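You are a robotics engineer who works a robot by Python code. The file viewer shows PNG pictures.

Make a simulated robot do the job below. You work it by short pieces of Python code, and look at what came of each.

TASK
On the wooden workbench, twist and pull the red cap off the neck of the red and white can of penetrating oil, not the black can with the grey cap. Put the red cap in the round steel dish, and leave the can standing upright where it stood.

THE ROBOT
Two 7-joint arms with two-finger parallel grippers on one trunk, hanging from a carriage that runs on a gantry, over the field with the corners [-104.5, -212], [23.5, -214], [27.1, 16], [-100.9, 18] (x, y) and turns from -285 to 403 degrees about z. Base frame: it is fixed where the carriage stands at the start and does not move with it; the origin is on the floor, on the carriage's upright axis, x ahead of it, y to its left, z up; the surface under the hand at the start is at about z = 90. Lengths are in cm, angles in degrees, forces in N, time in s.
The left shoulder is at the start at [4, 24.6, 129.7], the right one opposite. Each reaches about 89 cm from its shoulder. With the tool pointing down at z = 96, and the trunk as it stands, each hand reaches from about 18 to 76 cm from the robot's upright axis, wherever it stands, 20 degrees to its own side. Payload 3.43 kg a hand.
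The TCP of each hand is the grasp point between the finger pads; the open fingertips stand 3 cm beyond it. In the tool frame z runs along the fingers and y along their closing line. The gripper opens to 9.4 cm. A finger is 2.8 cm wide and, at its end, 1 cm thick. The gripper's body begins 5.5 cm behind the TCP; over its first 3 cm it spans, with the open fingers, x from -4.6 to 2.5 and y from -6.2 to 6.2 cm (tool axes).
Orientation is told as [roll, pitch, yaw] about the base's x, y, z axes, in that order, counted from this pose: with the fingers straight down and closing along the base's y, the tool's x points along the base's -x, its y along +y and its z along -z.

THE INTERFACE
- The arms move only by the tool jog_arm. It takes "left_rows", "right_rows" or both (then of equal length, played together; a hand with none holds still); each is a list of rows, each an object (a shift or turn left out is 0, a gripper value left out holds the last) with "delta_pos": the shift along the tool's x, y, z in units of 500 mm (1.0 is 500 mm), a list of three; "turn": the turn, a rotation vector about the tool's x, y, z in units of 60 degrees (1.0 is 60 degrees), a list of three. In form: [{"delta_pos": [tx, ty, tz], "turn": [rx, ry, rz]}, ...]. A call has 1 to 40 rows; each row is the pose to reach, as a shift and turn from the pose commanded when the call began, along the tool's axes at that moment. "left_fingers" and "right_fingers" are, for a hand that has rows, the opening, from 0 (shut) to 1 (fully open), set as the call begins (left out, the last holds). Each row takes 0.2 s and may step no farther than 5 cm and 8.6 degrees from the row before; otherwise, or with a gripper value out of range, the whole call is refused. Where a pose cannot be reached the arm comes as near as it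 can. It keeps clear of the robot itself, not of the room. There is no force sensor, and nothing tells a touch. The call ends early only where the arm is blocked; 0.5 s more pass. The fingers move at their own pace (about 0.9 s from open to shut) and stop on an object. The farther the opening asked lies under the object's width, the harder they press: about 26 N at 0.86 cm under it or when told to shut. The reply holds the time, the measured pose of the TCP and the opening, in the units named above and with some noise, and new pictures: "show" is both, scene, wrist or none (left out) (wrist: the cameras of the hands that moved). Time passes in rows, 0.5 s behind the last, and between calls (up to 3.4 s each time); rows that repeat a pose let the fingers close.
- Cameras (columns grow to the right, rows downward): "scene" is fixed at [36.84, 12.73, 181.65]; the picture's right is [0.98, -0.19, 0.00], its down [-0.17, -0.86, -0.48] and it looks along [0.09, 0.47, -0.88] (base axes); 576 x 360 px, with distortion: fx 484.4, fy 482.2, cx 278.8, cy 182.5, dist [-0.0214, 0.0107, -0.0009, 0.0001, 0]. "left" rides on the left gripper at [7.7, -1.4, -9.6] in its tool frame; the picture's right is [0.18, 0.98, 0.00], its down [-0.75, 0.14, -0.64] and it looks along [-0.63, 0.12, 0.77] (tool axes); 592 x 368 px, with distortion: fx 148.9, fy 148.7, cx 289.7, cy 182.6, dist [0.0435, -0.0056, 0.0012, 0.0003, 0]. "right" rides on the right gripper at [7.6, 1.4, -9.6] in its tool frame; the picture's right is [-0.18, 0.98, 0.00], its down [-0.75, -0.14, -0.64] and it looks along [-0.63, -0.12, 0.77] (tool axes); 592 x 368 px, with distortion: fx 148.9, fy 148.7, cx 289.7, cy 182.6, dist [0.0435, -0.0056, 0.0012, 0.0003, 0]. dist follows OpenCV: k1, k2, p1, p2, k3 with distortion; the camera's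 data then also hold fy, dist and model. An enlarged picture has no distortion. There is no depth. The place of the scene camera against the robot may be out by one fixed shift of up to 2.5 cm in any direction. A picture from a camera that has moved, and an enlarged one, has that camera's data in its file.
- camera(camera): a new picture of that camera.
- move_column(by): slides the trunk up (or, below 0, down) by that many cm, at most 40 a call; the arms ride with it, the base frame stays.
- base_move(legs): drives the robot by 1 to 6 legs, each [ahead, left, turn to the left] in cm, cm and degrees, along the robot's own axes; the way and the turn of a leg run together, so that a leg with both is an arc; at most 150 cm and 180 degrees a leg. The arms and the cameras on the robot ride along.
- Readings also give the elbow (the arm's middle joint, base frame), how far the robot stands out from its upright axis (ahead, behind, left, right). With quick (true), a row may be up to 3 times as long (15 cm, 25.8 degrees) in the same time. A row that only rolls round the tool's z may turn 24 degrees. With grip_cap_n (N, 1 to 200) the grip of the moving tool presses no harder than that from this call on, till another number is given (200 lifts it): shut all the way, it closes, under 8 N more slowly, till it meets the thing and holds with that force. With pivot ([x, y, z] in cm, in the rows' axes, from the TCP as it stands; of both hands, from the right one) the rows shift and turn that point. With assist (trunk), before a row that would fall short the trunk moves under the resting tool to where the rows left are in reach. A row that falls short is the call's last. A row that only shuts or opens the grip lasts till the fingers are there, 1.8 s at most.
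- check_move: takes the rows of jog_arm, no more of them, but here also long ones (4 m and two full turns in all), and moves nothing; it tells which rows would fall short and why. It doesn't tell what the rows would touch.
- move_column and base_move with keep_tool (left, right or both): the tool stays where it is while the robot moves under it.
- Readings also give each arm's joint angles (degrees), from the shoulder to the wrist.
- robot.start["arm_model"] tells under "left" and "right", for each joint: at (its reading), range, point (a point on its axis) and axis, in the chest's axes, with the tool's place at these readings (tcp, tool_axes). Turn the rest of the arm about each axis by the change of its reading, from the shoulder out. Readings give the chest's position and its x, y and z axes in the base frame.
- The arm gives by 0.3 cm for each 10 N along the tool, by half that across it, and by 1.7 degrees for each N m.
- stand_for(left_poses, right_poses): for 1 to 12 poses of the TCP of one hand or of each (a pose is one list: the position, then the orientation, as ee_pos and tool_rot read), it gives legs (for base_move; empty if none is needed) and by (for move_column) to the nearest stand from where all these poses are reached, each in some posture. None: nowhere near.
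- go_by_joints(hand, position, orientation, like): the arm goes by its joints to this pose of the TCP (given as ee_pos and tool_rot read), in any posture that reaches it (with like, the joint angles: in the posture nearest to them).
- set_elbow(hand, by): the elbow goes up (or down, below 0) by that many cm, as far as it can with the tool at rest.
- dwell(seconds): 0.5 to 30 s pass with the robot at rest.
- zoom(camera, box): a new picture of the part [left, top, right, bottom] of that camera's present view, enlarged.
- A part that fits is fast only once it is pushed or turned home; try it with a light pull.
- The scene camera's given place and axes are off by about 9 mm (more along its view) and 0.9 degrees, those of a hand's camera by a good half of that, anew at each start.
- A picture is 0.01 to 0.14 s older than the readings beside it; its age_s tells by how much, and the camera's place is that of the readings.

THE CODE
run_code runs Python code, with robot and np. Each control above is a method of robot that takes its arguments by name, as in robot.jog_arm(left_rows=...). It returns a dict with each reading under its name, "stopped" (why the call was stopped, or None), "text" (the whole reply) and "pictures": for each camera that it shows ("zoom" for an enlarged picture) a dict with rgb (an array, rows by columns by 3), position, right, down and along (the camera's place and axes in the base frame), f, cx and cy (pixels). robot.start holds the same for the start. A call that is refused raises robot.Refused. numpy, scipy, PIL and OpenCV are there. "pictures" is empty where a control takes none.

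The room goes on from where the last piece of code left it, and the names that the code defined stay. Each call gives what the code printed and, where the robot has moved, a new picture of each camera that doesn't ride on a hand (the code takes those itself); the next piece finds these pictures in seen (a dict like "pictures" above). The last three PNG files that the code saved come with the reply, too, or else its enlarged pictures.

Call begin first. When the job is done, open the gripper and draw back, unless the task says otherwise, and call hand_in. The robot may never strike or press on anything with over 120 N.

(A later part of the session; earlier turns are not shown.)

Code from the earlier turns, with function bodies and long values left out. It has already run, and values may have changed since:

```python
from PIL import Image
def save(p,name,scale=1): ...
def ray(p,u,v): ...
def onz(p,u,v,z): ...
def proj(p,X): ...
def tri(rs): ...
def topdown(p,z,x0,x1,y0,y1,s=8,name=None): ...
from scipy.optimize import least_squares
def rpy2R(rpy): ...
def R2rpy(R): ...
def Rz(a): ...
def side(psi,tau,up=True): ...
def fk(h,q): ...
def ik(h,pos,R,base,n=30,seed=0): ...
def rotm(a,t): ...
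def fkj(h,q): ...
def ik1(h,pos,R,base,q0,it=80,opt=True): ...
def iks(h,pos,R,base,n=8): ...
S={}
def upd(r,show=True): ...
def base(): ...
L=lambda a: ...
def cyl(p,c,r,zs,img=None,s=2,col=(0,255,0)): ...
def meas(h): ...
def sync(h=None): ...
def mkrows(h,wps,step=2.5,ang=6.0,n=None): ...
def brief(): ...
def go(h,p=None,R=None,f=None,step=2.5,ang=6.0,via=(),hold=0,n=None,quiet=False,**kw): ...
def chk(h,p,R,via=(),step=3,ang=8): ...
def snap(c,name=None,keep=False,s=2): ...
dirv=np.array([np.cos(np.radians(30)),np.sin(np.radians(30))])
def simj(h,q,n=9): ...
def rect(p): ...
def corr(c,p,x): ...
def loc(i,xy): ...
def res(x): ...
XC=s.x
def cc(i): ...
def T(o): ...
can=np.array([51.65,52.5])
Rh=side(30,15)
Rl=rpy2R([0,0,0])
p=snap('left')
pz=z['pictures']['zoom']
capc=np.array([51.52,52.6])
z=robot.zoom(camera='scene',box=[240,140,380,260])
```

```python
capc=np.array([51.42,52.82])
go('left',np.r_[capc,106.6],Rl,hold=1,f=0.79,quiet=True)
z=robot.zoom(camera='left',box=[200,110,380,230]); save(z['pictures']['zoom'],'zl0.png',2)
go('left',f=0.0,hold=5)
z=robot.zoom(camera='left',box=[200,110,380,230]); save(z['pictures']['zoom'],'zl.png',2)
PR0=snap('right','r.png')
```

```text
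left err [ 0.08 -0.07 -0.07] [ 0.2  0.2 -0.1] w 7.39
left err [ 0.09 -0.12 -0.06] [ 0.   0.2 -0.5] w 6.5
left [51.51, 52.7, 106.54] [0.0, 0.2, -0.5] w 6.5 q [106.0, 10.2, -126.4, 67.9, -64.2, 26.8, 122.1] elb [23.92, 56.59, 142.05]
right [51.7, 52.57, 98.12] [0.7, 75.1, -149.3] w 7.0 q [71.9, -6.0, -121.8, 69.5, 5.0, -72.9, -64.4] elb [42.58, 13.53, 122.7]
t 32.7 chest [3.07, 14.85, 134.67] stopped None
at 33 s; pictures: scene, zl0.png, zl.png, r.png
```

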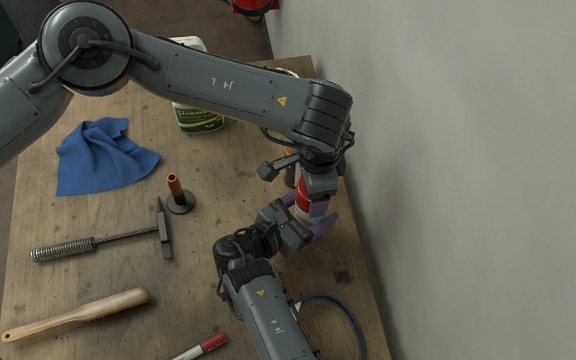

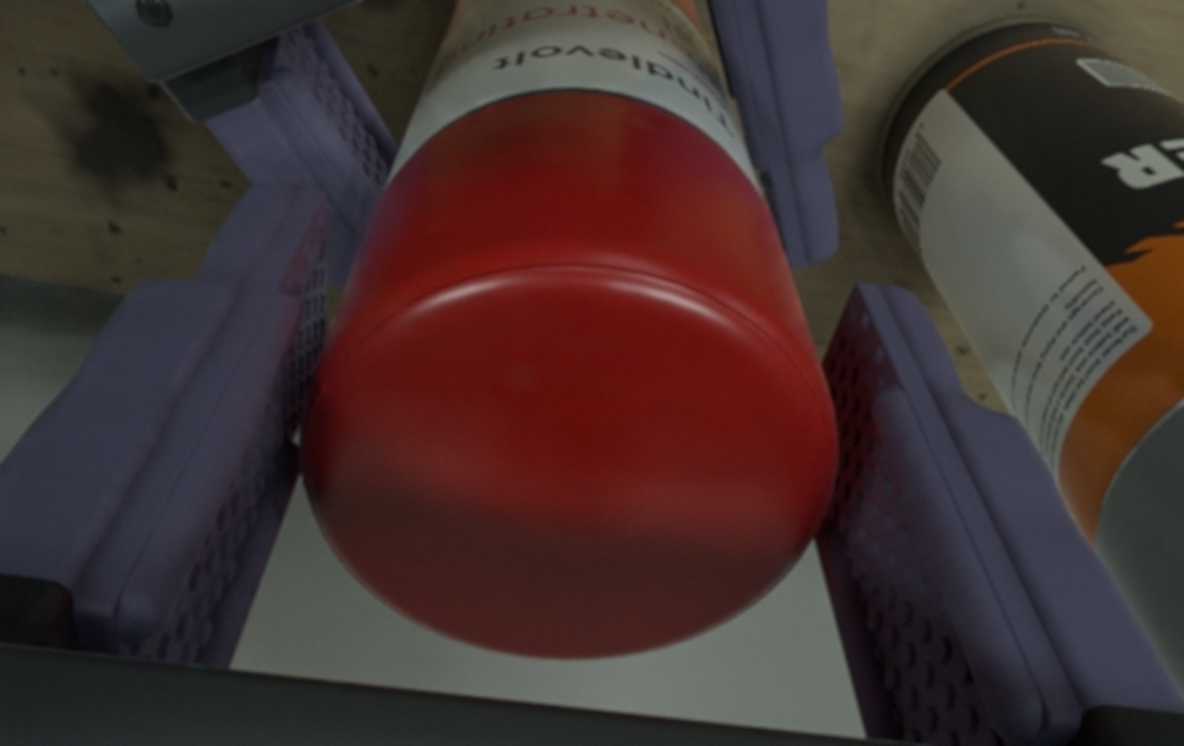

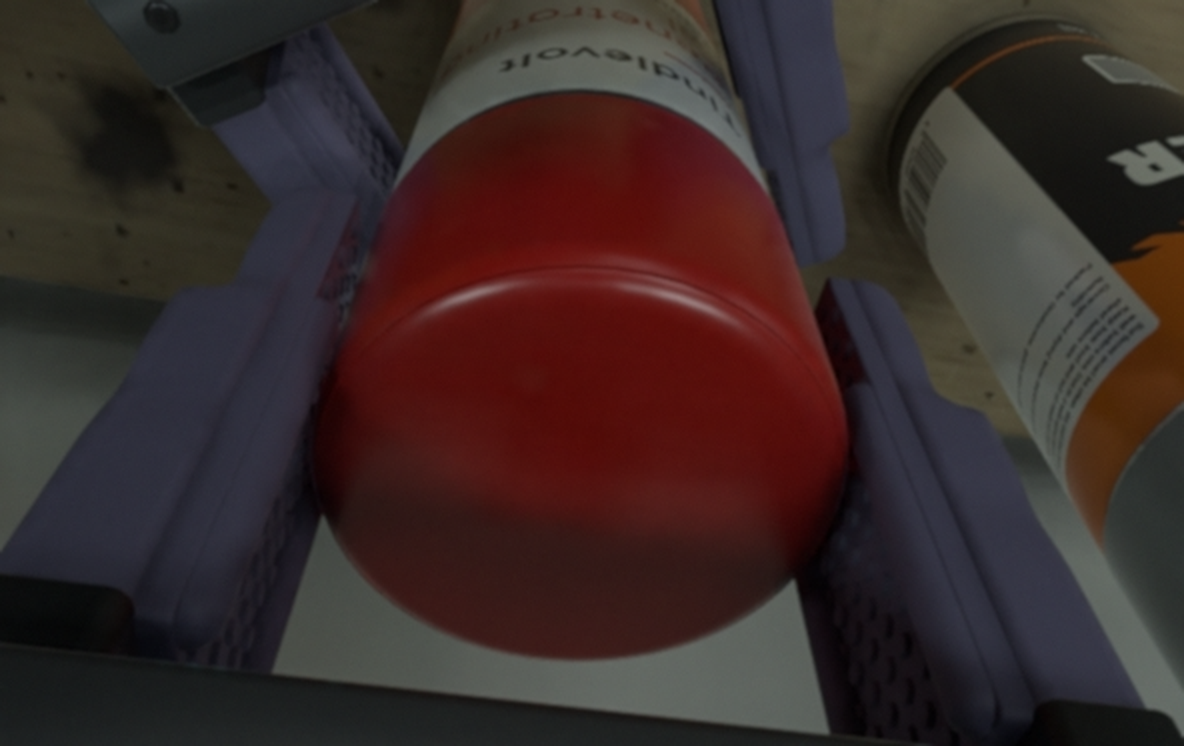

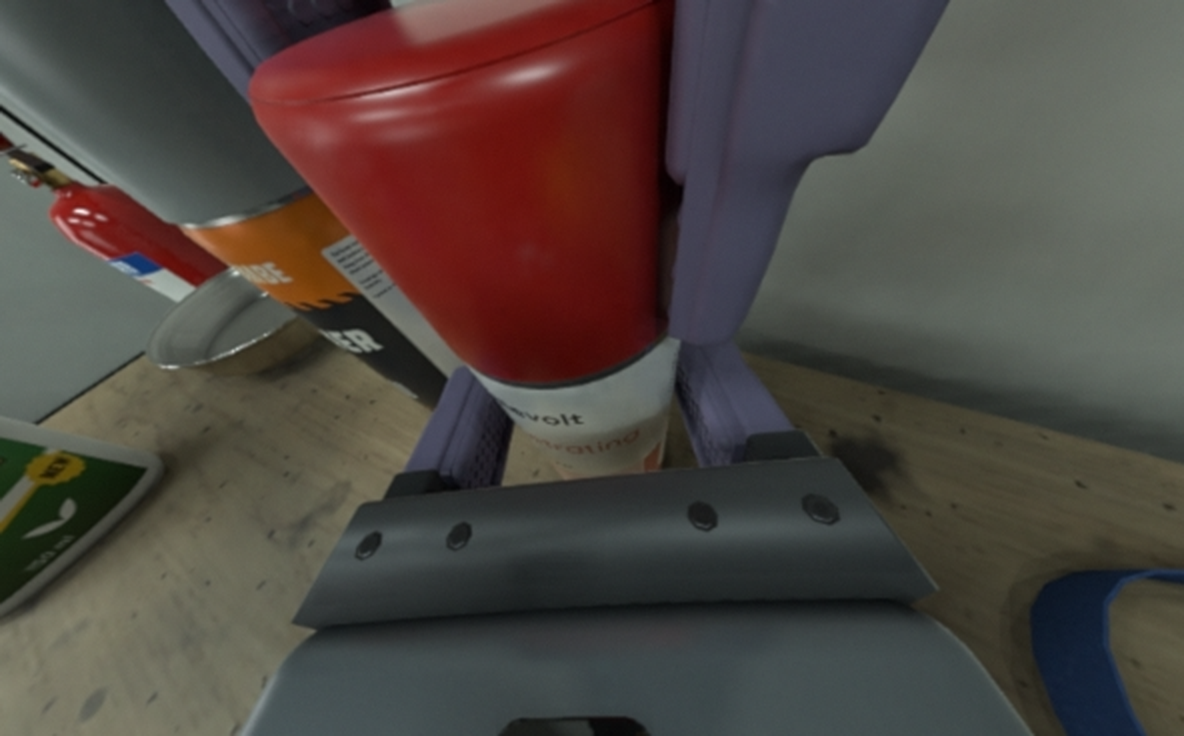

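```python
capc=np.array([51.46,52.74])
go('left',np.r_[capc,106.85],rpy2R([0,0,18]),n=8,hold=1)
z=robot.zoom(camera='left',box=[200,110,380,230]); save(z['pictures']['zoom'],'zl.png',2)
snap('right','r.png')
```

```text
left err [ 0.12 -0.06 -0.39] [ 0.16 -0.16 -1.3 ] w 6.54
left [51.58, 52.68, 106.46] [0.1, -0.2, 16.7] w 6.54 q [104.0, 11.6, -121.9, 67.4, -67.8, 23.5, 137.2] elb [23.34, 56.95, 141.27]
right [51.62, 52.57, 98.04] [1.1, 75.2, -148.1] w 6.99 q [72.4, -5.8, -122.6, 70.1, 5.4, -72.5, -64.3] elb [42.69, 13.79, 122.98]
t 34.7 chest [3.06, 14.83, 134.67] stopped None
at 35 s; pictures: scene, zl.png, r.png
```

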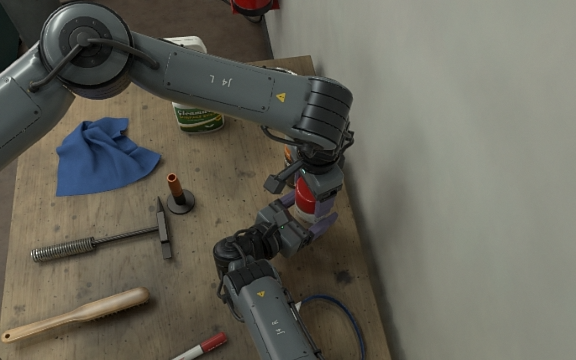

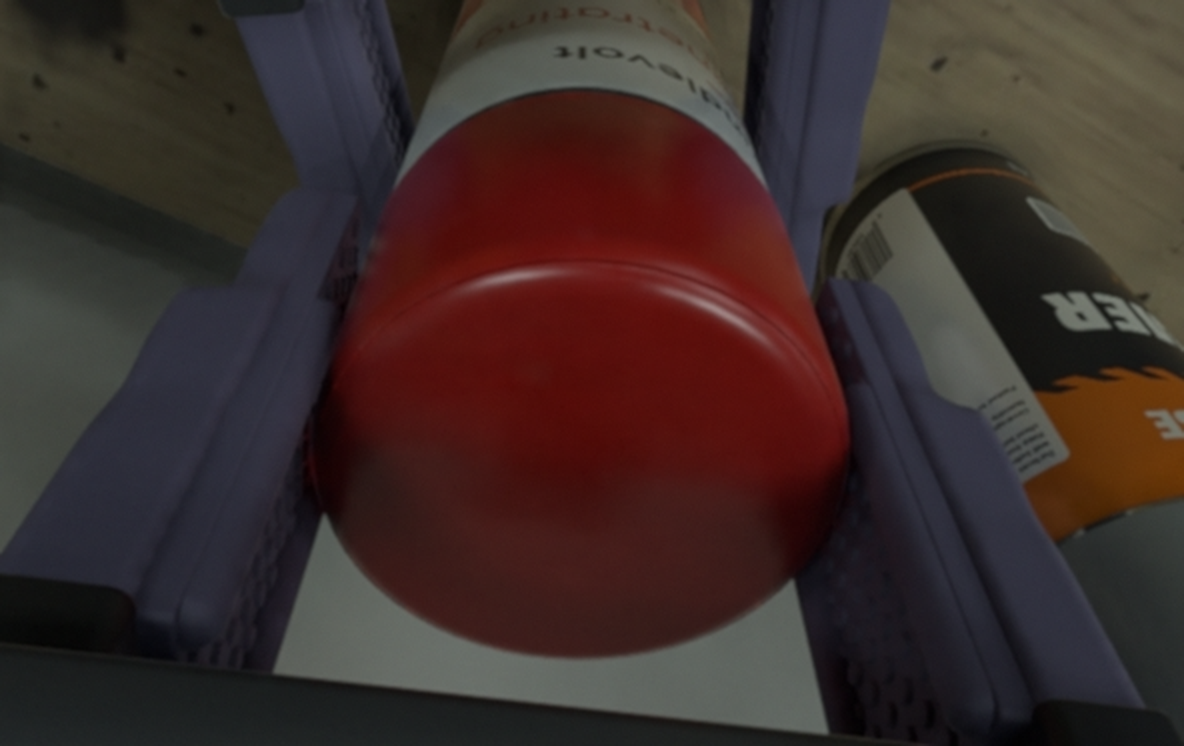

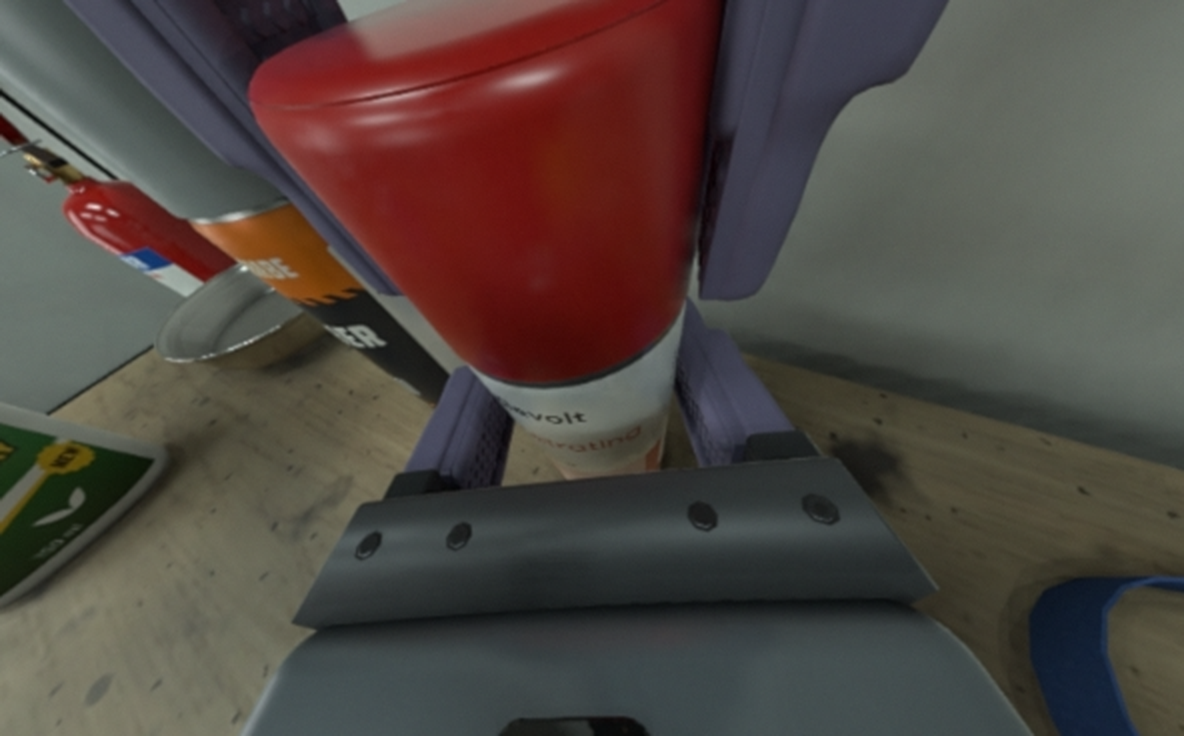

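```python
go('left',np.r_[capc,107.8],rpy2R([0,0,40]),n=12,hold=1)
z=robot.zoom(camera='left',box=[200,110,380,230]); save(z['pictures']['zoom'],'zl.png',2)
snap('right','r.png')
```

```text
left err [ 0.04  0.06 -0.15] [ 0.2  -0.09 -0.5 ] w 6.61
left [51.5, 52.8, 107.65] [0.1, -0.2, 39.5] w 6.61 q [103.3, 12.2, -118.2, 66.3, -71.7, 21.7, 157.7] elb [23.61, 57.44, 140.98]
right [51.64, 52.63, 97.97] [0.2, 75.0, -149.7] w 6.99 q [71.7, -6.0, -121.8, 69.4, 5.1, -73.0, -64.3] elb [42.65, 13.86, 122.56]
t 37.3 chest [2.92, 14.77, 134.81] stopped None
at 37 s; pictures: scene, zl.png, r.png
```

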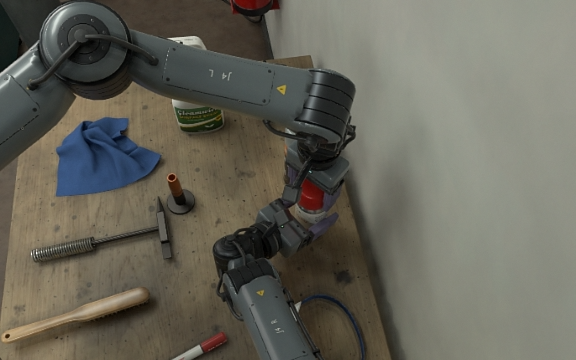

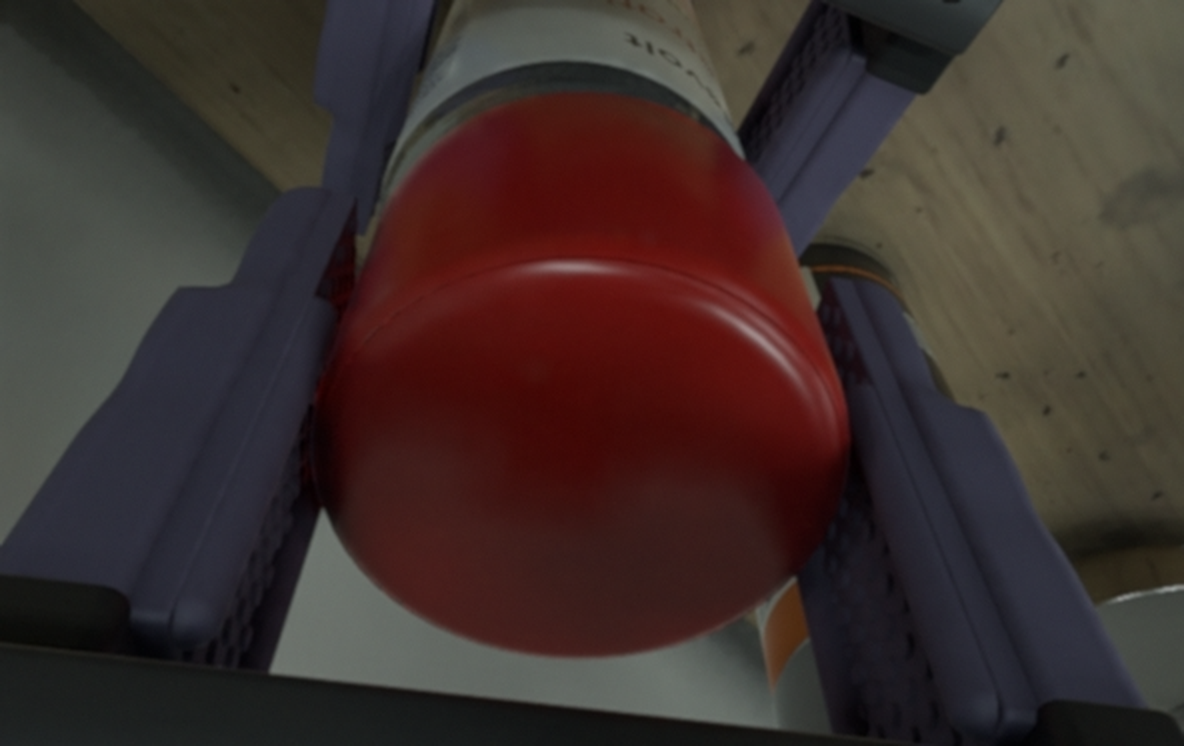

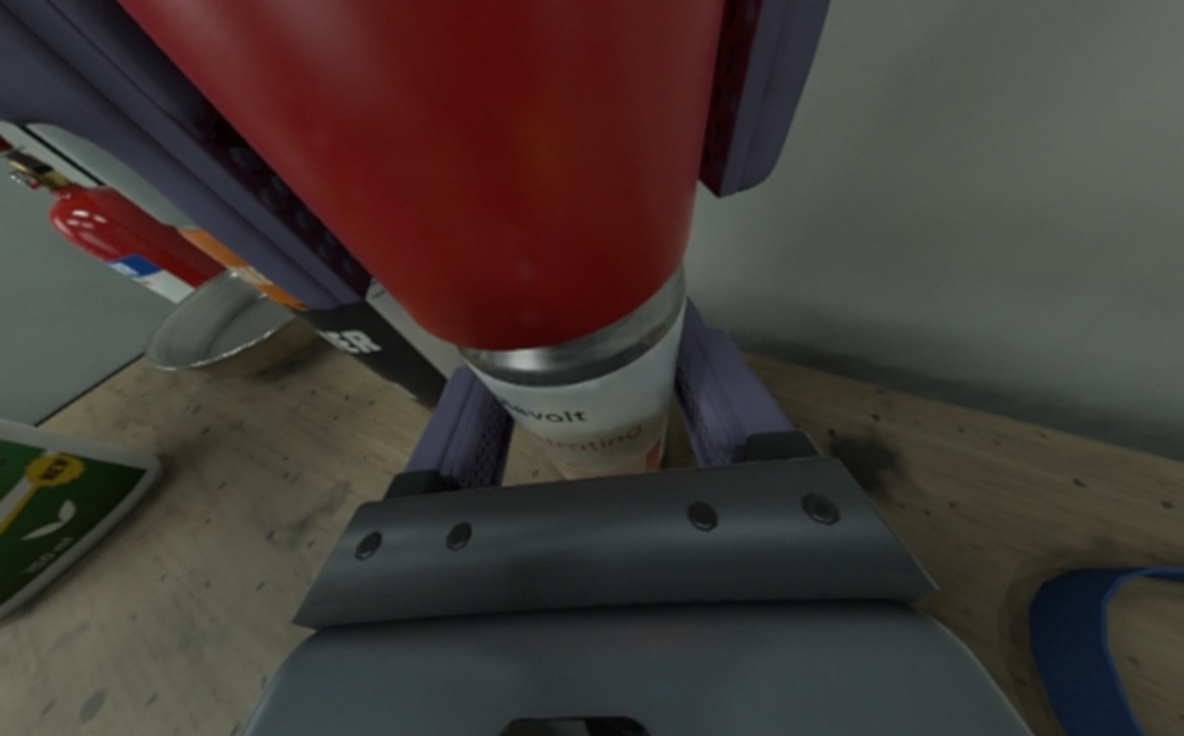

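```python
go('left',np.r_[capc,113.5],rpy2R([0,0,38]),step=0.7,quiet=True)
go('left',np.r_[capc,120],rpy2R([0,0,25]),step=1.2,hold=1)
snap('left','l.png')
snap('right','r.png')
z=robot.zoom(camera='scene',box=[240,120,380,260]); save(z['pictures']['zoom'],'zs.png',2)
```

```text
left err [ 0.19 -0.03 -0.03] [ 0.22  0.04 -0.4 ] w 6.41
left err [ 0.04  0.05 -0.06] [ 0.23  0.22 -0.3 ] w 6.41
left [51.5, 52.79, 119.94] [0.3, 0.1, 24.7] w 6.41 q [118.2, 9.0, -124.6, 66.0, -75.0, 37.1, 141.8] elb [22.22, 54.53, 149.68]
right [51.63, 52.65, 97.96] [-0.1, 75.0, -149.9] w 6.99 q [71.6, -6.1, -121.9, 69.1, 5.2, -72.8, -64.2] elb [42.63, 13.81, 122.73]
t 41.0 chest [3.03, 14.85, 134.89] stopped None
at 41 s; pictures: scene, l.png, r.png, zs.png
```

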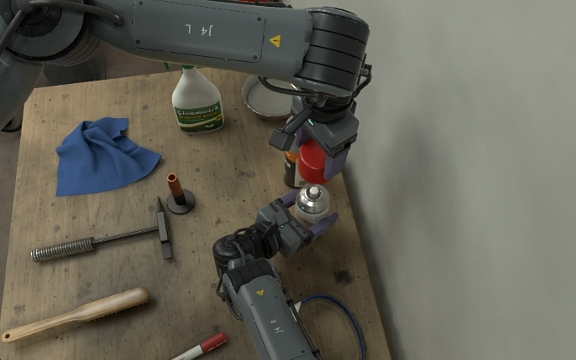

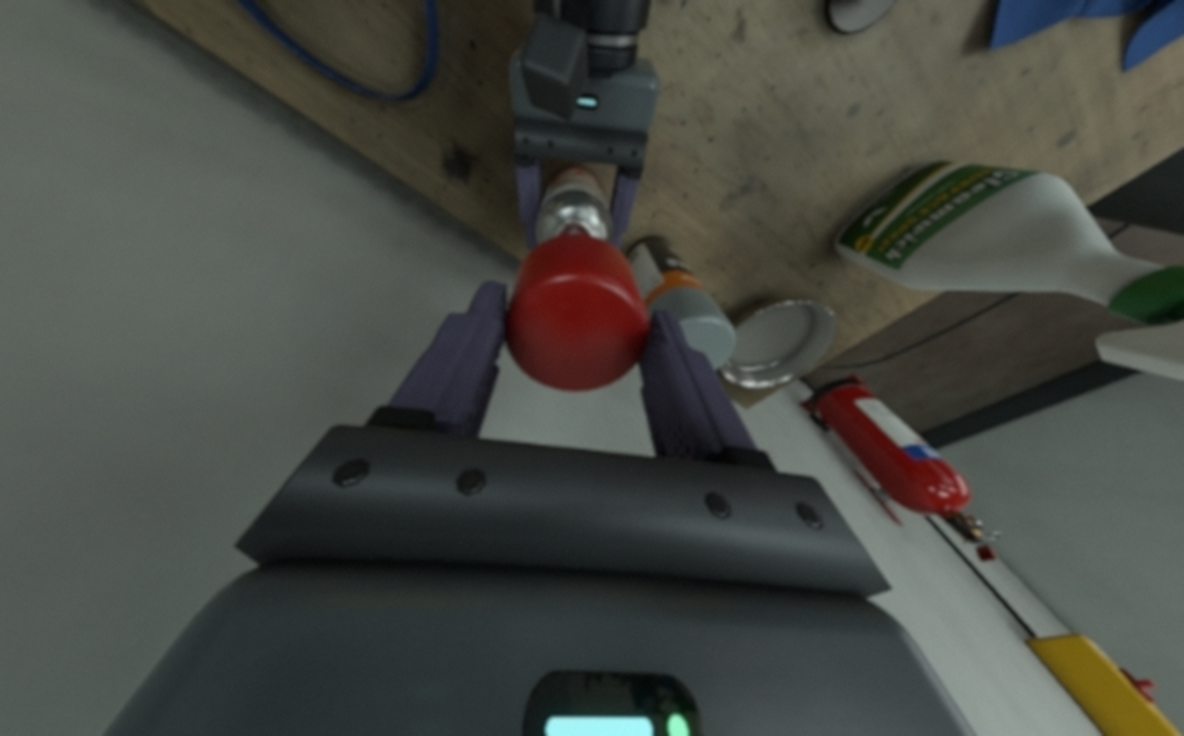

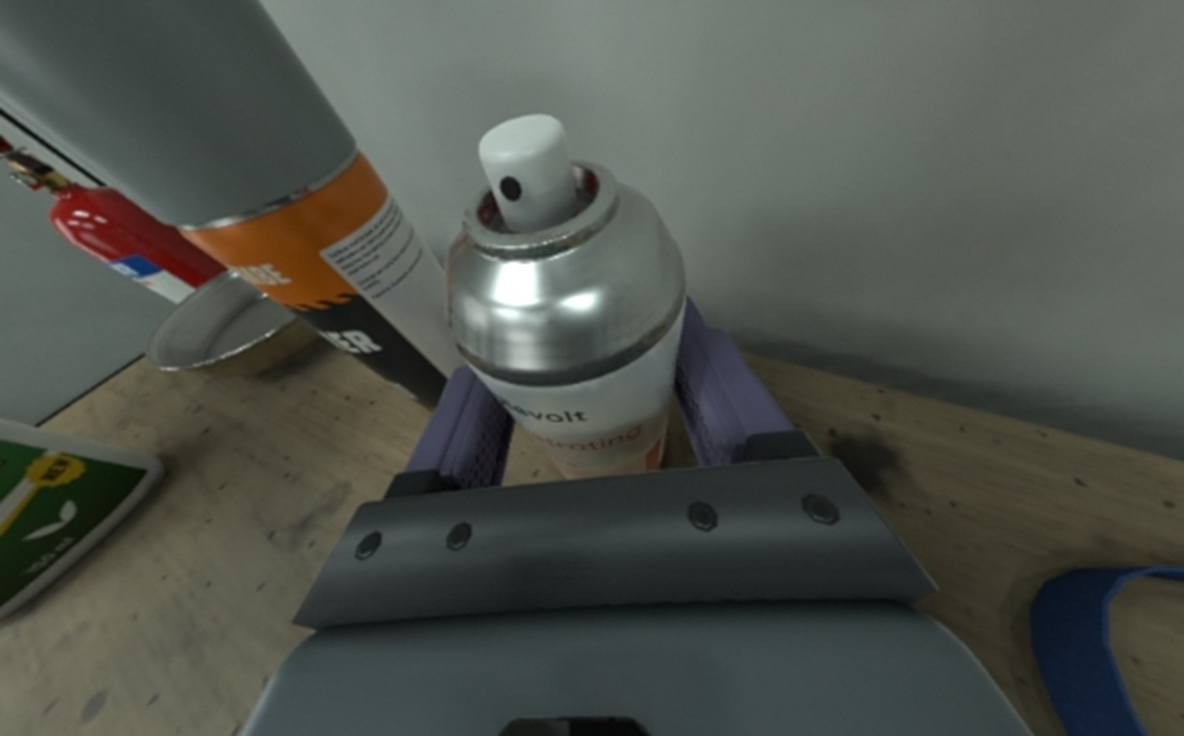

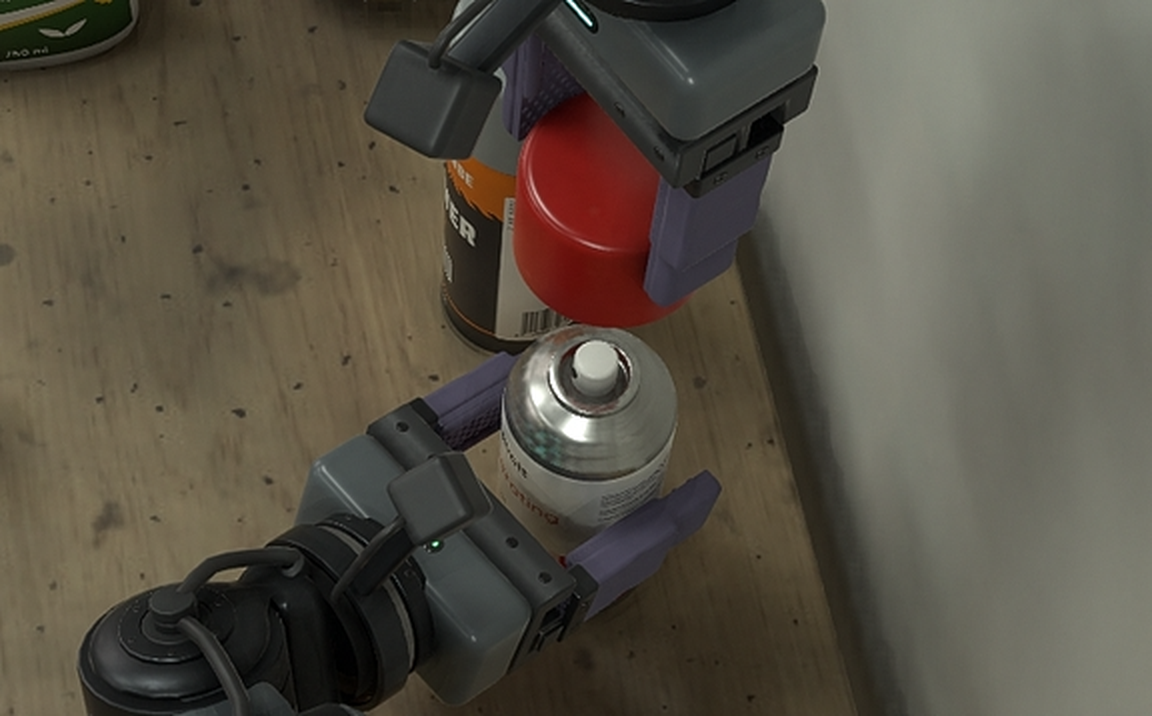

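```python
pl,Rlm=meas('left')
z=robot.zoom(camera='left',box=[220,100,360,210]); pzl=z['pictures']['zoom']
z=robot.zoom(camera='scene',box=[280,120,360,200]); pzs=z['pictures']['zoom']
for nm,p,c in(('zl.png',pzl,'left'),('zs.png',pzs,'scene')):
    Image.fromarray(cyl(corr(c,p,XC),pl[:2],3.2,(114.3,118.6))).save(nm)
```

```text
at 41 s; pictures: zl.png, zs.png
```

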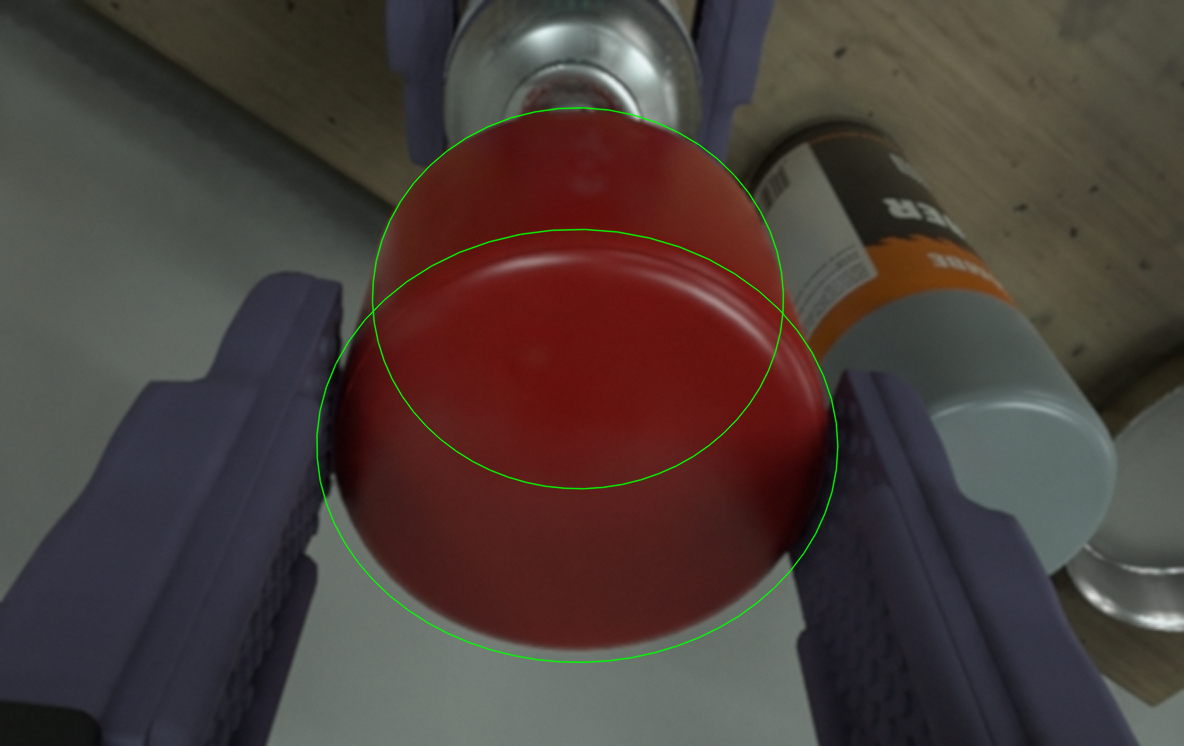

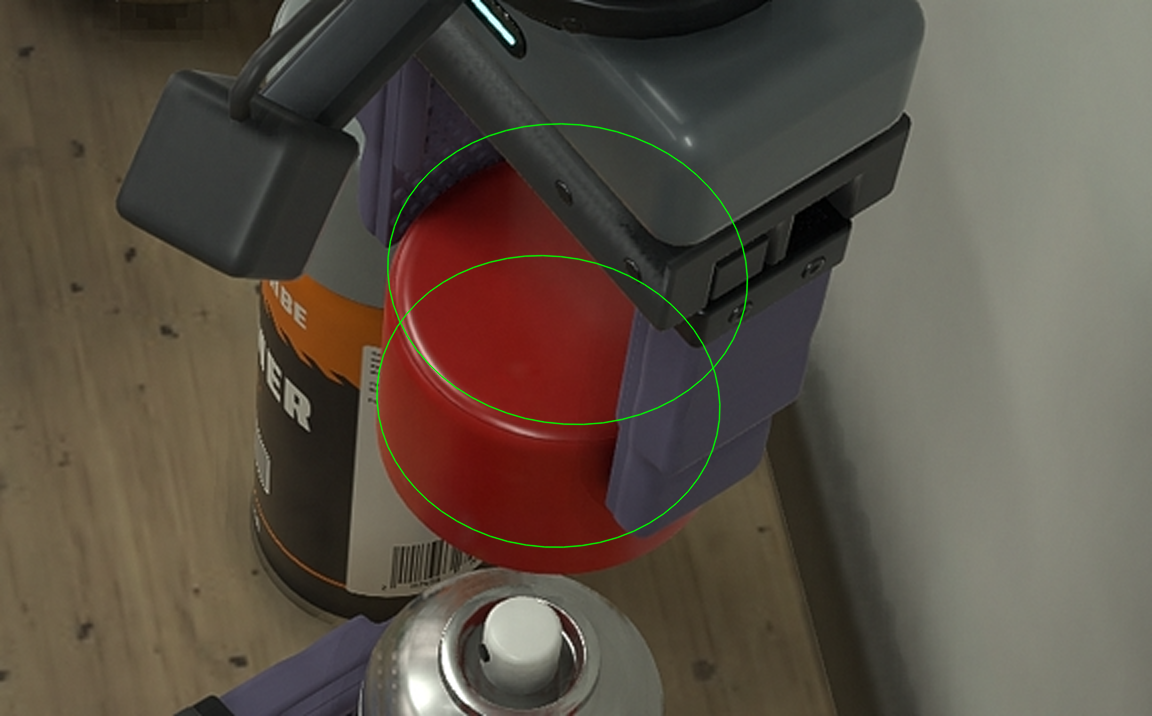

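```python
def capmask():
    z=robot.zoom(camera='left',box=[220,100,360,210]); p=z['pictures']['zoom']; a=p['rgb'].astype(float)
    m=(a[...,0]>1.7*a[...,1])&(a[...,0]>1.7*a[...,2])&(a[...,0]>40); m[:, :150]=0; m[:,430:]=0
    col=np.where(m[:,280:300].mean(1)>0.5)[0]
    return col.min(),col.max(),m.sum()
print(capmask())
upd(robot.dwell(seconds=1.0),False); print(capmask(),S['left_width'])
# dish rim and floor
def circfit(views):
    def f(x):
        out=[]
        for p,pts in views:
            for u,v in pts:
                g=onz(p,u,v,x[2]); out.append(np.hypot(g[0]-x[0],g[1]-x[1])-x[3])
        return out
    s=least_squares(f,[50,87,93,7.5]); return s.x,np.abs(s.fun).max()
print(circfit([(cc(5),[(242.5,92),(305,92),(274,67.5),(275,116.5)]),(cc(9),[(341,151),(398,131),(375,117),(360,168.5)]),(cc(10),[(371.5,163),(432.5,139),(414,127.5),(390,176.5)]),(cc(4),[(170,140),(218.5,122),(200,110.5),(186,151)])]))
dish=np.array([50.0,87.0])
qn=np.array(S['left_joint angles'])
for b in [base(),(15,15,10,134.7),(20,15,15,134.7),(20,15,0,134.7),(20,15,10,128),(22,15,20,128)]:
    print(b)
    for z in (120,96.3):
        q,pts,e,m=ik1('left',[*dish,z],rpy2R([0,0,45]),b,qn); print(' L',z,q.round(),'elbow',pts[3].round(),'j5',pts[4].round(),round(m),round(e,2))
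```

```text
(np.int64(56), np.int64(323), np.int64(49897))
(np.int64(56), np.int64(323), np.int64(50014)) 6.41
(array([50.35, 87.18, 93.35,  7.68]), np.float64(0.3345923308622494))
(3.03, 14.85, np.float64(26.206316637058105), 134.89)
 L 120 [ 103.   18. -147.   12.   -2.   88.  172.] elbow [ 22.  60. 138.] j5 [ 43.  79. 144.] 0 25.38
 L 96.3 [  78.   14. -147.    2.   -3.   73.  172.] elbow [ 21.  61. 129.] j5 [ 42.  78. 122.] 0 20.66
(15, 15, 10, 134.7)
 L 120 [ 132.   57. -147.   56.  -84.   29.  114.] elbow [ 26.  70. 146.] j5 [ 51.  83. 146.] 0 1.49
 L 96.3 [  89.   62. -118.   52.  -66.   17.  119.] elbow [ 28.  71. 133.] j5 [ 51.  85. 123.] 18 0.0
(20, 15, 15, 134.7)
 L 120 [ 134.   57. -146.   63.  -84.   27.  115.] elbow [ 26.  71. 146.] j5 [ 51.  84. 146.] 0 1.13
 L 96.3 [  90.   63. -118.   59.  -66.   14.  119.] elbow [ 27.  72. 133.] j5 [ 51.  85. 123.] 18 0.0
(20, 15, 0, 134.7)
 L 120 [ 141.   88. -104.   60.  -84.  -16.  112.] elbow [ 27.  73. 138.] j5 [ 46.  89. 152.] 0 27.87
 L 96.3 [ 72.  90. -96.  70. -67.   8. 117.] elbow [ 27.  73. 133.] j5 [ 50.  86. 123.] 17 0.0
(20, 15, 10, 128)
 L 120 [ 149.   59. -147.   61.  -84.   27.  110.] elbow [ 27.  70. 143.] j5 [ 51.  82. 150.] 0 13.39
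 L 96.3 [ 106.   75. -122.   67.  -75.   10.  118.] elbow [ 26.  73. 129.] j5 [ 50.  86. 123.] 9 0.0
(22, 15, 20, 128)
 L 120 [ 135.   45. -147.   56.  -84.   38.  109.] elbow [ 28.  68. 144.] j5 [ 52.  82. 146.] 0 5.47
 L 96.3 [ 103.   59. -125.   63.  -71.   17.  119.] elbow [ 26.  72. 131.] j5 [ 51.  85. 123.] 13 0.0
at 42 s; pictures: scene, 093_zoom.png, 095_zoom.png
```

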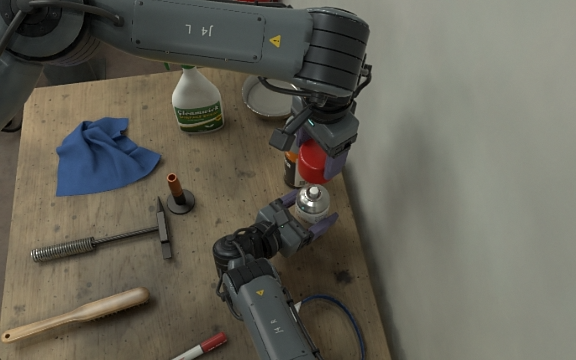

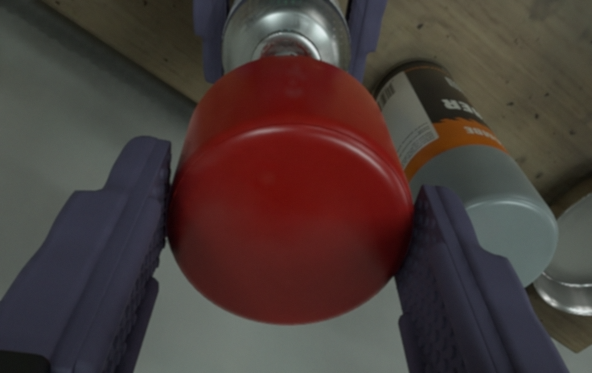

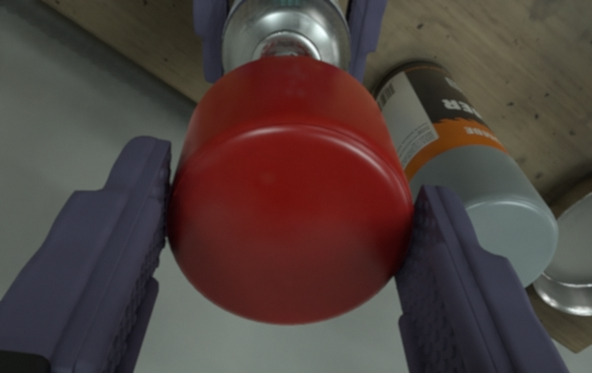

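```python
go('right',f=0.80,hold=3,quiet=True)
go('right',f=1.0,hold=3,quiet=True)
go('right',np.r_[can-8*dirv,100.5],Rh,step=1.0,quiet=True)
go('right',np.r_[can-13*dirv,106],side(30,22),step=1.5,hold=1)
p=snap('right'); Image.fromarray(cyl(corr('right',p,XC),can,3.25,(90,102.8))).save('r.png')
print(capmask())
for b in [(12,16,5,142),(12,16,12,142),(16,16,5,142),(16,16,15,142),(16,16,10,147),(20,16,18,145)]:
    print(b)
    for pos in ([51,64,118.5],[50.3,76,118],[50.3,87.2,108],[50.3,87.2,96.3]):
        q,pts,e,m=ik1('left',pos,rpy2R([0,0,40]),b,qn); print(' L',pos,q.round(),'elbow',pts[3].round(),'j5',pts[4].round(),round(m),round(e,2))
```

```text
right err [-0.03  0.15 -0.04] [ 0.07 -0.07  0.2 ] w 7.45
right err [-0.03  0.15 -0.04] [ 0.07 -0.07  0.2 ] w 9.39
right err [ 0.11 -0.11  0.16] [ 0.07 -0.07  0.2 ] w 9.39
right err [ 0.1  -0.01  0.1 ] [0.1  0.06 0.18] w 9.39
left [51.49, 52.8, 119.92] [0.4, 0.1, 24.8] w 6.41 q [118.1, 9.0, -124.5, 66.1, -75.0, 37.0, 141.9] elb [22.22, 54.53, 149.68]
right [40.49, 45.99, 106.1] [-0.3, 68.0, -150.1] w 9.39 q [70.6, 4.4, -107.9, 103.0, 0.2, -94.5, -73.7] elb [45.56, 9.16, 122.64]
t 48.5 chest [3.03, 14.86, 134.89] stopped None
(np.int64(56), np.int64(323), np.int64(49907))
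(12, 16, 5, 142)
 L [51, 64, 118.5] [ 128.   69. -132.  106.  -80.   11.  158.] elbow [ 24.  73. 149.] j5 [ 50.  63. 145.] 4 0.0
 L [50.3, 76, 118] [ 126.   73. -132.   87.  -83.   10.  135.] elbow [ 22.  74. 147.] j5 [ 50.  75. 145.] 1 0.0
 L [50.3, 87.2, 108] [  98.   67. -122.   55.  -71.   16.  114.] elbow [ 27.  72. 142.] j5 [ 51.  85. 134.] 13 0.0
 L [50.3, 87.2, 96.3] [  74.   59. -114.   41.  -58.   21.  115.] elbow [ 30.  70. 135.] j5 [ 51.  84. 123.] 26 0.0
(12, 16, 12, 142)
 L [51, 64, 118.5] [ 122.   56. -130.  101.  -75.   15.  159.] elbow [ 24.  71. 152.] j5 [ 50.  62. 145.] 9 0.0
 L [50.3, 76, 118] [ 120.   60. -131.   82.  -77.   16.  136.] elbow [ 22.  72. 150.] j5 [ 50.  74. 144.] 7 0.0
 L [50.3, 87.2, 108] [  95.   53. -124.   46.  -69.   23.  114.] elbow [ 27.  71. 142.] j5 [ 51.  84. 134.] 15 0.0
 L [50.3, 87.2, 96.3] [  76.   43. -125.   28.  -56.   32.  116.] elbow [ 31.  67. 134.] j5 [ 51.  83. 122.] 22 0.0
(16, 16, 5, 142)
 L [51, 64, 118.5] [ 132.   76. -133.  114.  -84.    8.  159.] elbow [ 24.  74. 147.] j5 [ 50.  63. 145.] 0 0.47
 L [50.3, 76, 118] [ 131.   82. -131.   94.  -84.    5.  135.] elbow [ 22.  75. 145.] j5 [ 50.  75. 145.] 0 3.46
 L [50.3, 87.2, 108] [  99.   76. -119.   64.  -73.   11.  114.] elbow [ 26.  74. 142.] j5 [ 51.  86. 135.] 11 0.0
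 L [50.3, 87.2, 96.3] [  73.   68. -109.   53.  -58.   15.  115.] elbow [ 29.  72. 137.] j5 [ 51.  85. 123.] 26 0.0
(16, 16, 15, 142)
 L [51, 64, 118.5] [ 123.   57. -130.  106.  -75.   14.  160.] elbow [ 24.  72. 152.] j5 [ 50.  62. 145.] 9 0.0
 L [50.3, 76, 118] [ 121.   62. -131.   87.  -78.   15.  137.] elbow [ 22.  73. 150.] j5 [ 50.  74. 145.] 6 0.0
 L [50.3, 87.2, 108] [  97.   56. -123.   54.  -69.   19.  115.] elbow [ 27.  72. 143.] j5 [ 51.  85. 134.] 15 0.0
 L [50.3, 87.2, 96.3] [  77.   48. -117.   38.  -59.   21.  113.] elbow [ 30.  70. 135.] j5 [ 51.  84. 123.] 25 0.0
(16, 16, 10, 147)
 L [51, 64, 118.5] [ 116.   67. -127.  109.  -75.    5.  159.] elbow [ 25.  73. 152.] j5 [ 51.  63. 145.] 9 0.0
 L [50.3, 76, 118] [ 114.   72. -126.   90.  -77.    7.  136.] elbow [ 22.  74. 151.] j5 [ 50.  75. 145.] 7 0.0
 L [50.3, 87.2, 108] [  88.   64. -117.   56.  -65.   15.  115.] elbow [ 27.  73. 145.] j5 [ 51.  85. 135.] 19 0.0
 L [50.3, 87.2, 96.3] [  68.   52. -113.   36.  -53.   23.  114.] elbow [ 32.  69. 137.] j5 [ 51.  84. 123.] 31 0.0
(20, 16, 18, 145)
 L [51, 64, 118.5] [ 119.   59. -128.  111.  -73.    9.  160.] elbow [ 25.  73. 153.] j5 [ 50.  63. 145.] 11 0.0
 L [50.3, 76, 118] [ 117.   64. -129.   92.  -76.   11.  137.] elbow [ 22.  74. 151.] j5 [ 50.  75. 145.] 8 0.0
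 L [50.3, 87.2, 108] [  93.   58. -120.   58.  -67.   15.  115.] elbow [ 27.  73. 144.] j5 [ 51.  85. 135.] 17 0.0
 L [50.3, 87.2, 96.3] [  73.   48. -113.   41.  -56.   18.  112.] elbow [ 31.  70. 137.] j5 [ 51.  85. 123.] 28 0.0
at 49 s; pictures: scene, r.png
```

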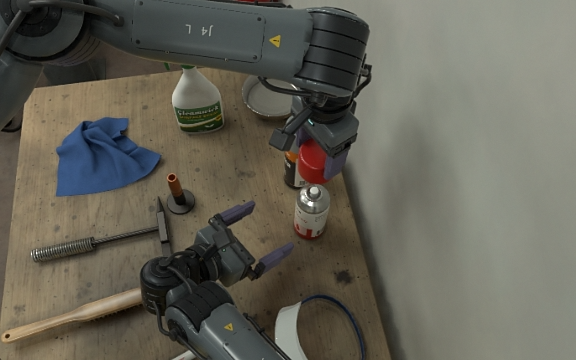

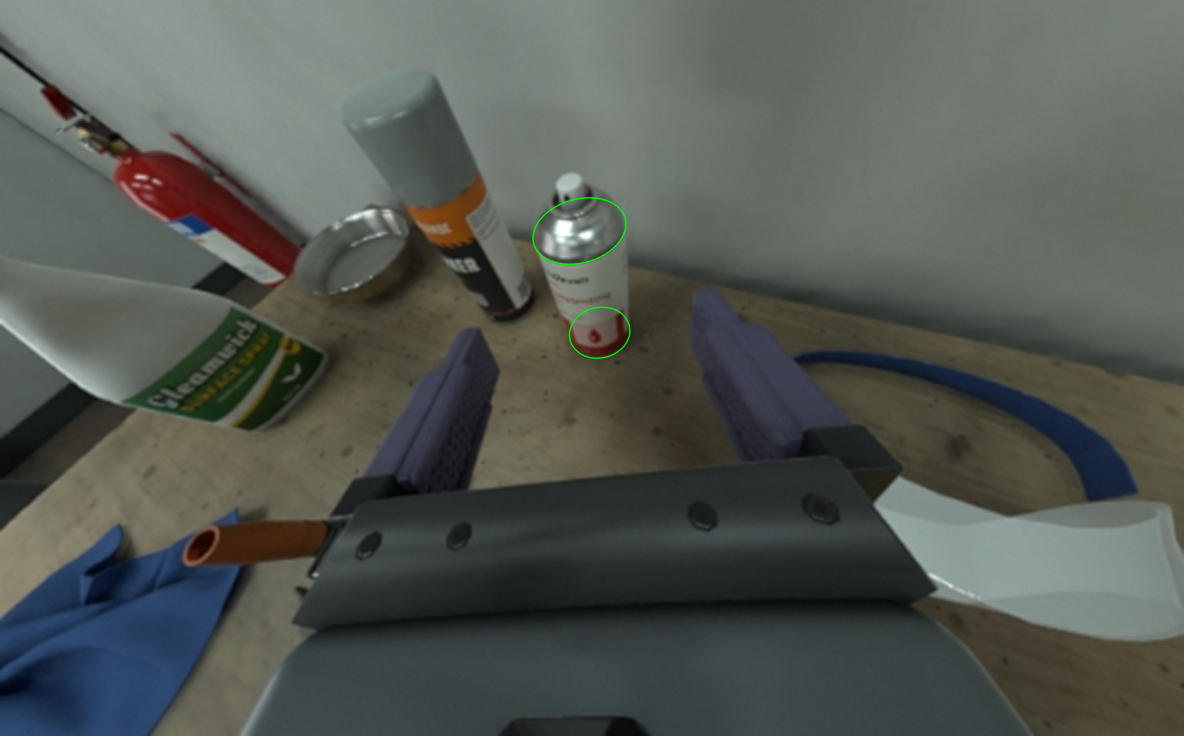

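```python
def rel(X,b0,b1):
    return (np.array(X)-[b0[0],b0[1],b0[3]])@Rz(b0[2])@Rz(b1[2]).T+[b1[0],b1[1],b1[3]]
b1=(13,15.8,11,143)
qr=np.array(S['right_joint angles'])
for pos,psi,tau in [([26,36,110],45,35),([24,32,108],60,35),([30,30,108],60,45),([28,25,108],70,50),([22,36,108],70,30),([30,35,108],80,30)]:
    for opt in (False,True):
        q,pts,e,m=ik1('right',pos,side(psi,tau),base(),qr,opt=opt)
        print(pos,psi,tau,q.round(),'elb',pts[3].round(),'after',rel(pts[3],base(),b1).round(),'tcp',rel(pos,base(),b1).round(),round(m),round(e,2))
    chk('right',pos,side(psi,tau))
```

```text
[26, 36, 110] 45 35 [  58.   11. -100.  133.   -2. -107.  -89.] elb [ 44.   4. 116.] after [ 50.  -5. 124.] tcp [ 41.  30. 118.] 8 0.0
[26, 36, 110] 45 35 [  54.   11.  -96.  133.   -9. -107.  -87.] elb [ 43.   3. 115.] after [ 49.  -6. 123.] tcp [ 41.  30. 118.] 8 0.0
every row is in reach
[24, 32, 108] 60 35 [  68.   17. -113.  142.   -5.  -94.  -82.] elb [ 48.   1. 122.] after [ 53.  -9. 130.] tcp [ 38.  27. 116.] 2 0.01
[24, 32, 108] 60 35 [ 55.  20. -99. 142. -26. -94. -76.] elb [ 45.  -2. 116.] after [ 50. -11. 124.] tcp [ 38.  27. 116.] 2 0.0
every row is in reach
[30, 30, 108] 60 45 [  25.   30.  -73.  143.    7.  -88. -138.] elb [ 36. -12. 107.] after [ 38. -19. 115.] tcp [ 43.  23. 116.] 1 0.01
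[30, 30, 108] 60 45 [  24.   30.  -72.  143.    5.  -88. -137.] elb [ 36. -12. 107.] after [ 37. -19. 115.] tcp [ 43.  23. 116.] 1 0.0
every row is in reach
[28, 25, 108] 70 50 [ -17.   17.  -42.  144.   -4.  -88. -172.] elb [ 15. -16. 103.] after [ 16. -17. 111.] tcp [ 40.  19. 116.] 0 7.31
[28, 25, 108] 70 50 [ -28.    2.  -30.  144.  -26.  -89. -172.] elb [  5. -11. 104.] after [  9. -10. 112.] tcp [ 40.  19. 116.] 0 7.17
right hand would fall short: row 8, 9 (row 8: joint 4 at its end (1 is at the shoulder); short by 2.4 cm and 5.0 degrees; the last pose is in reach with the trunk moved by 10.0 cm; with assist the robot looks for a place from which the rows are in reach)
[22, 36, 108] 70 30 [  83.    7. -121.  137.   -5.  -84.  -70.] elb [ 48.   8. 129.] after [ 55.  -3. 137.] tcp [ 37.  31. 116.] 7 0.01
[22, 36, 108] 70 30 [  72.   10. -108.  137.  -38.  -85.  -53.] elb [ 48.   6. 124.] after [ 54.  -4. 132.] tcp [ 37.  31. 116.] 7 0.0
every row is in reach
[30, 35, 108] 80 30 [ 107.   10. -146.  137.   30.  -57.  -84.] elb [ 49.   5. 142.] after [ 55.  -5. 150.] tcp [ 44.  28. 116.] 1 0.01
[30, 35, 108] 80 30 [  58.   38.  -99.  137.   -1.  -54. -114.] elb [ 47. -11. 119.] after [ 49. -21. 128.] tcp [ 44.  28. 116.] 7 0.0
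every row is in reach
at 49 s; pictures: scene
```

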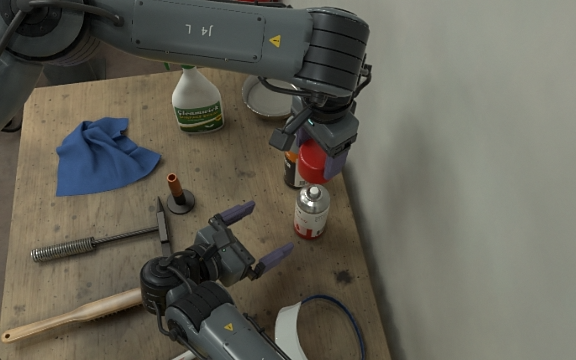

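```python
r=upd(robot.move_column(by=8),False); sync(); print(r['stopped'])
go('right',[29,37,116],side(48,35),step=2,ang=4)
r=upd(robot.set_elbow(hand='right',by=-12),False); sync('right'); brief()
print('after',rel(S['right_elbow'],base(),b1),rel(S['right_ee_pos'],base(),b1),rel(S['left_ee_pos'],base(),b1))
print(capmask())
```

```text
None
right err [-0.06  0.09  0.  ] [-0.15 -0.32 -0.19] w 9.39
left [51.53, 52.85, 128.01] [0.5, 0.1, 24.8] w 6.41 q [118.6, 8.9, -124.9, 66.3, -74.7, 37.5, 142.1] elb [22.01, 54.82, 157.13]
right [28.94, 37.09, 116.0] [0.6, 55.1, -131.7] w 9.39 q [59.9, 15.0, -101.7, 130.7, 0.2, -97.7, -91.3] elb [45.64, 2.23, 125.42]
t 52.1 chest [3.1, 14.91, 142.63] stopped None
left [51.55, 52.81, 127.99] [0.5, 0.1, 24.8] w 6.41 q [118.5, 9.0, -124.9, 66.3, -74.7, 37.4, 142.1] elb [22.01, 54.82, 157.13]
right [29.0, 37.12, 115.85] [0.6, 55.1, -131.8] w 9.39 q [29.6, 8.4, -67.7, 128.2, -65.9, -102.3, -65.1] elb [34.38, 0.74, 113.87]
t 53.9 chest [3.11, 14.89, 142.66] stopped None
after [ 39.46  -6.06 114.21] [ 43.81  30.46 116.19] [ 69.69  39.69 128.33]
(np.int64(56), np.int64(323), np.int64(49695))
at 54 s; pictures: scene, 114_zoom.png
```

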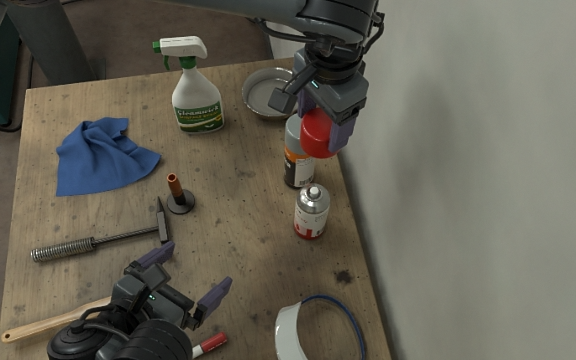

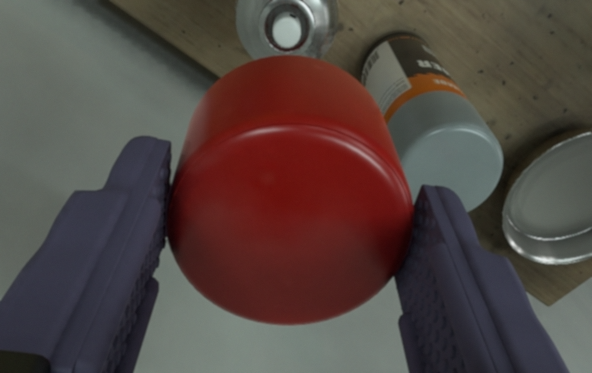

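```python
chk('left',[46,66,120],rpy2R([0,0,30]))
go('left',[46,66,120],rpy2R([0,0,30]),step=1.5,ang=3)
r=upd(robot.base_move(legs=[[0,0,-15],[9.8,-1.3,0]],keep_tool='left')); sync()
print(capmask())
chk('left',[50.35,87.2,96.3],rpy2R([0,0,45]),via=[([48,77,116],rpy2R([0,0,40])),([50.35,87.2,108],rpy2R([0,0,45]))])
```

```text
every row is in reach
left err [ 0.   -0.02 -0.16] [-0.14  0.04  0.  ] w 6.41
left [46.0, 65.98, 119.84] [-0.1, 0.1, 30.0] w 6.41 q [113.1, 25.0, -129.9, 70.5, -68.5, 29.4, 137.6] elb [17.14, 62.82, 153.14]
right [28.98, 37.12, 115.86] [0.6, 55.1, -131.8] w 9.39 q [29.2, 8.2, -67.2, 128.4, -65.5, -102.6, -66.1] elb [34.19, 0.93, 113.41]
t 56.6 chest [2.9, 14.82, 142.43] stopped None
t: 61.6
left_ee_pos: [45.97, 66.02, 119.81]
left_tool_rot: [-0.1, -0.1, 30.2]
left_width: 6.41
left_joint angles: [132.3, 66.9, -136.6, 109.5, -78.6, 12.2, 146.0]
left_elbow: [18.54, 72.52, 151.3]
right_ee_pos: [43.68, 30.69, 115.84]
right_tool_rot: [0.6, 55.2, -146.6]
right_width: 9.39
right_joint angles: [29.1, 8.0, -67.2, 128.1, -66.9, -102.6, -64.7]
right_elbow: [39.32, -6.25, 113.86]
trunk travel left (down, up): [-58.0, 20.1]
robot x, y, heading: [13.18, 15.41, 12.0]
stands out: [47.9, 9.4, 63.0, 34.6]
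chest position: [12.98, 15.65, 142.71]
chest axes: [[0.9798, 0.2001, 0.0002], [-0.2001, 0.9798, 0.0001], [-0.0002, -0.0001, 1.0]]
(np.int64(56), np.int64(322), np.int64(49321))
every row is in reach
at 62 s; pictures: scene, 119_zoom.png
```

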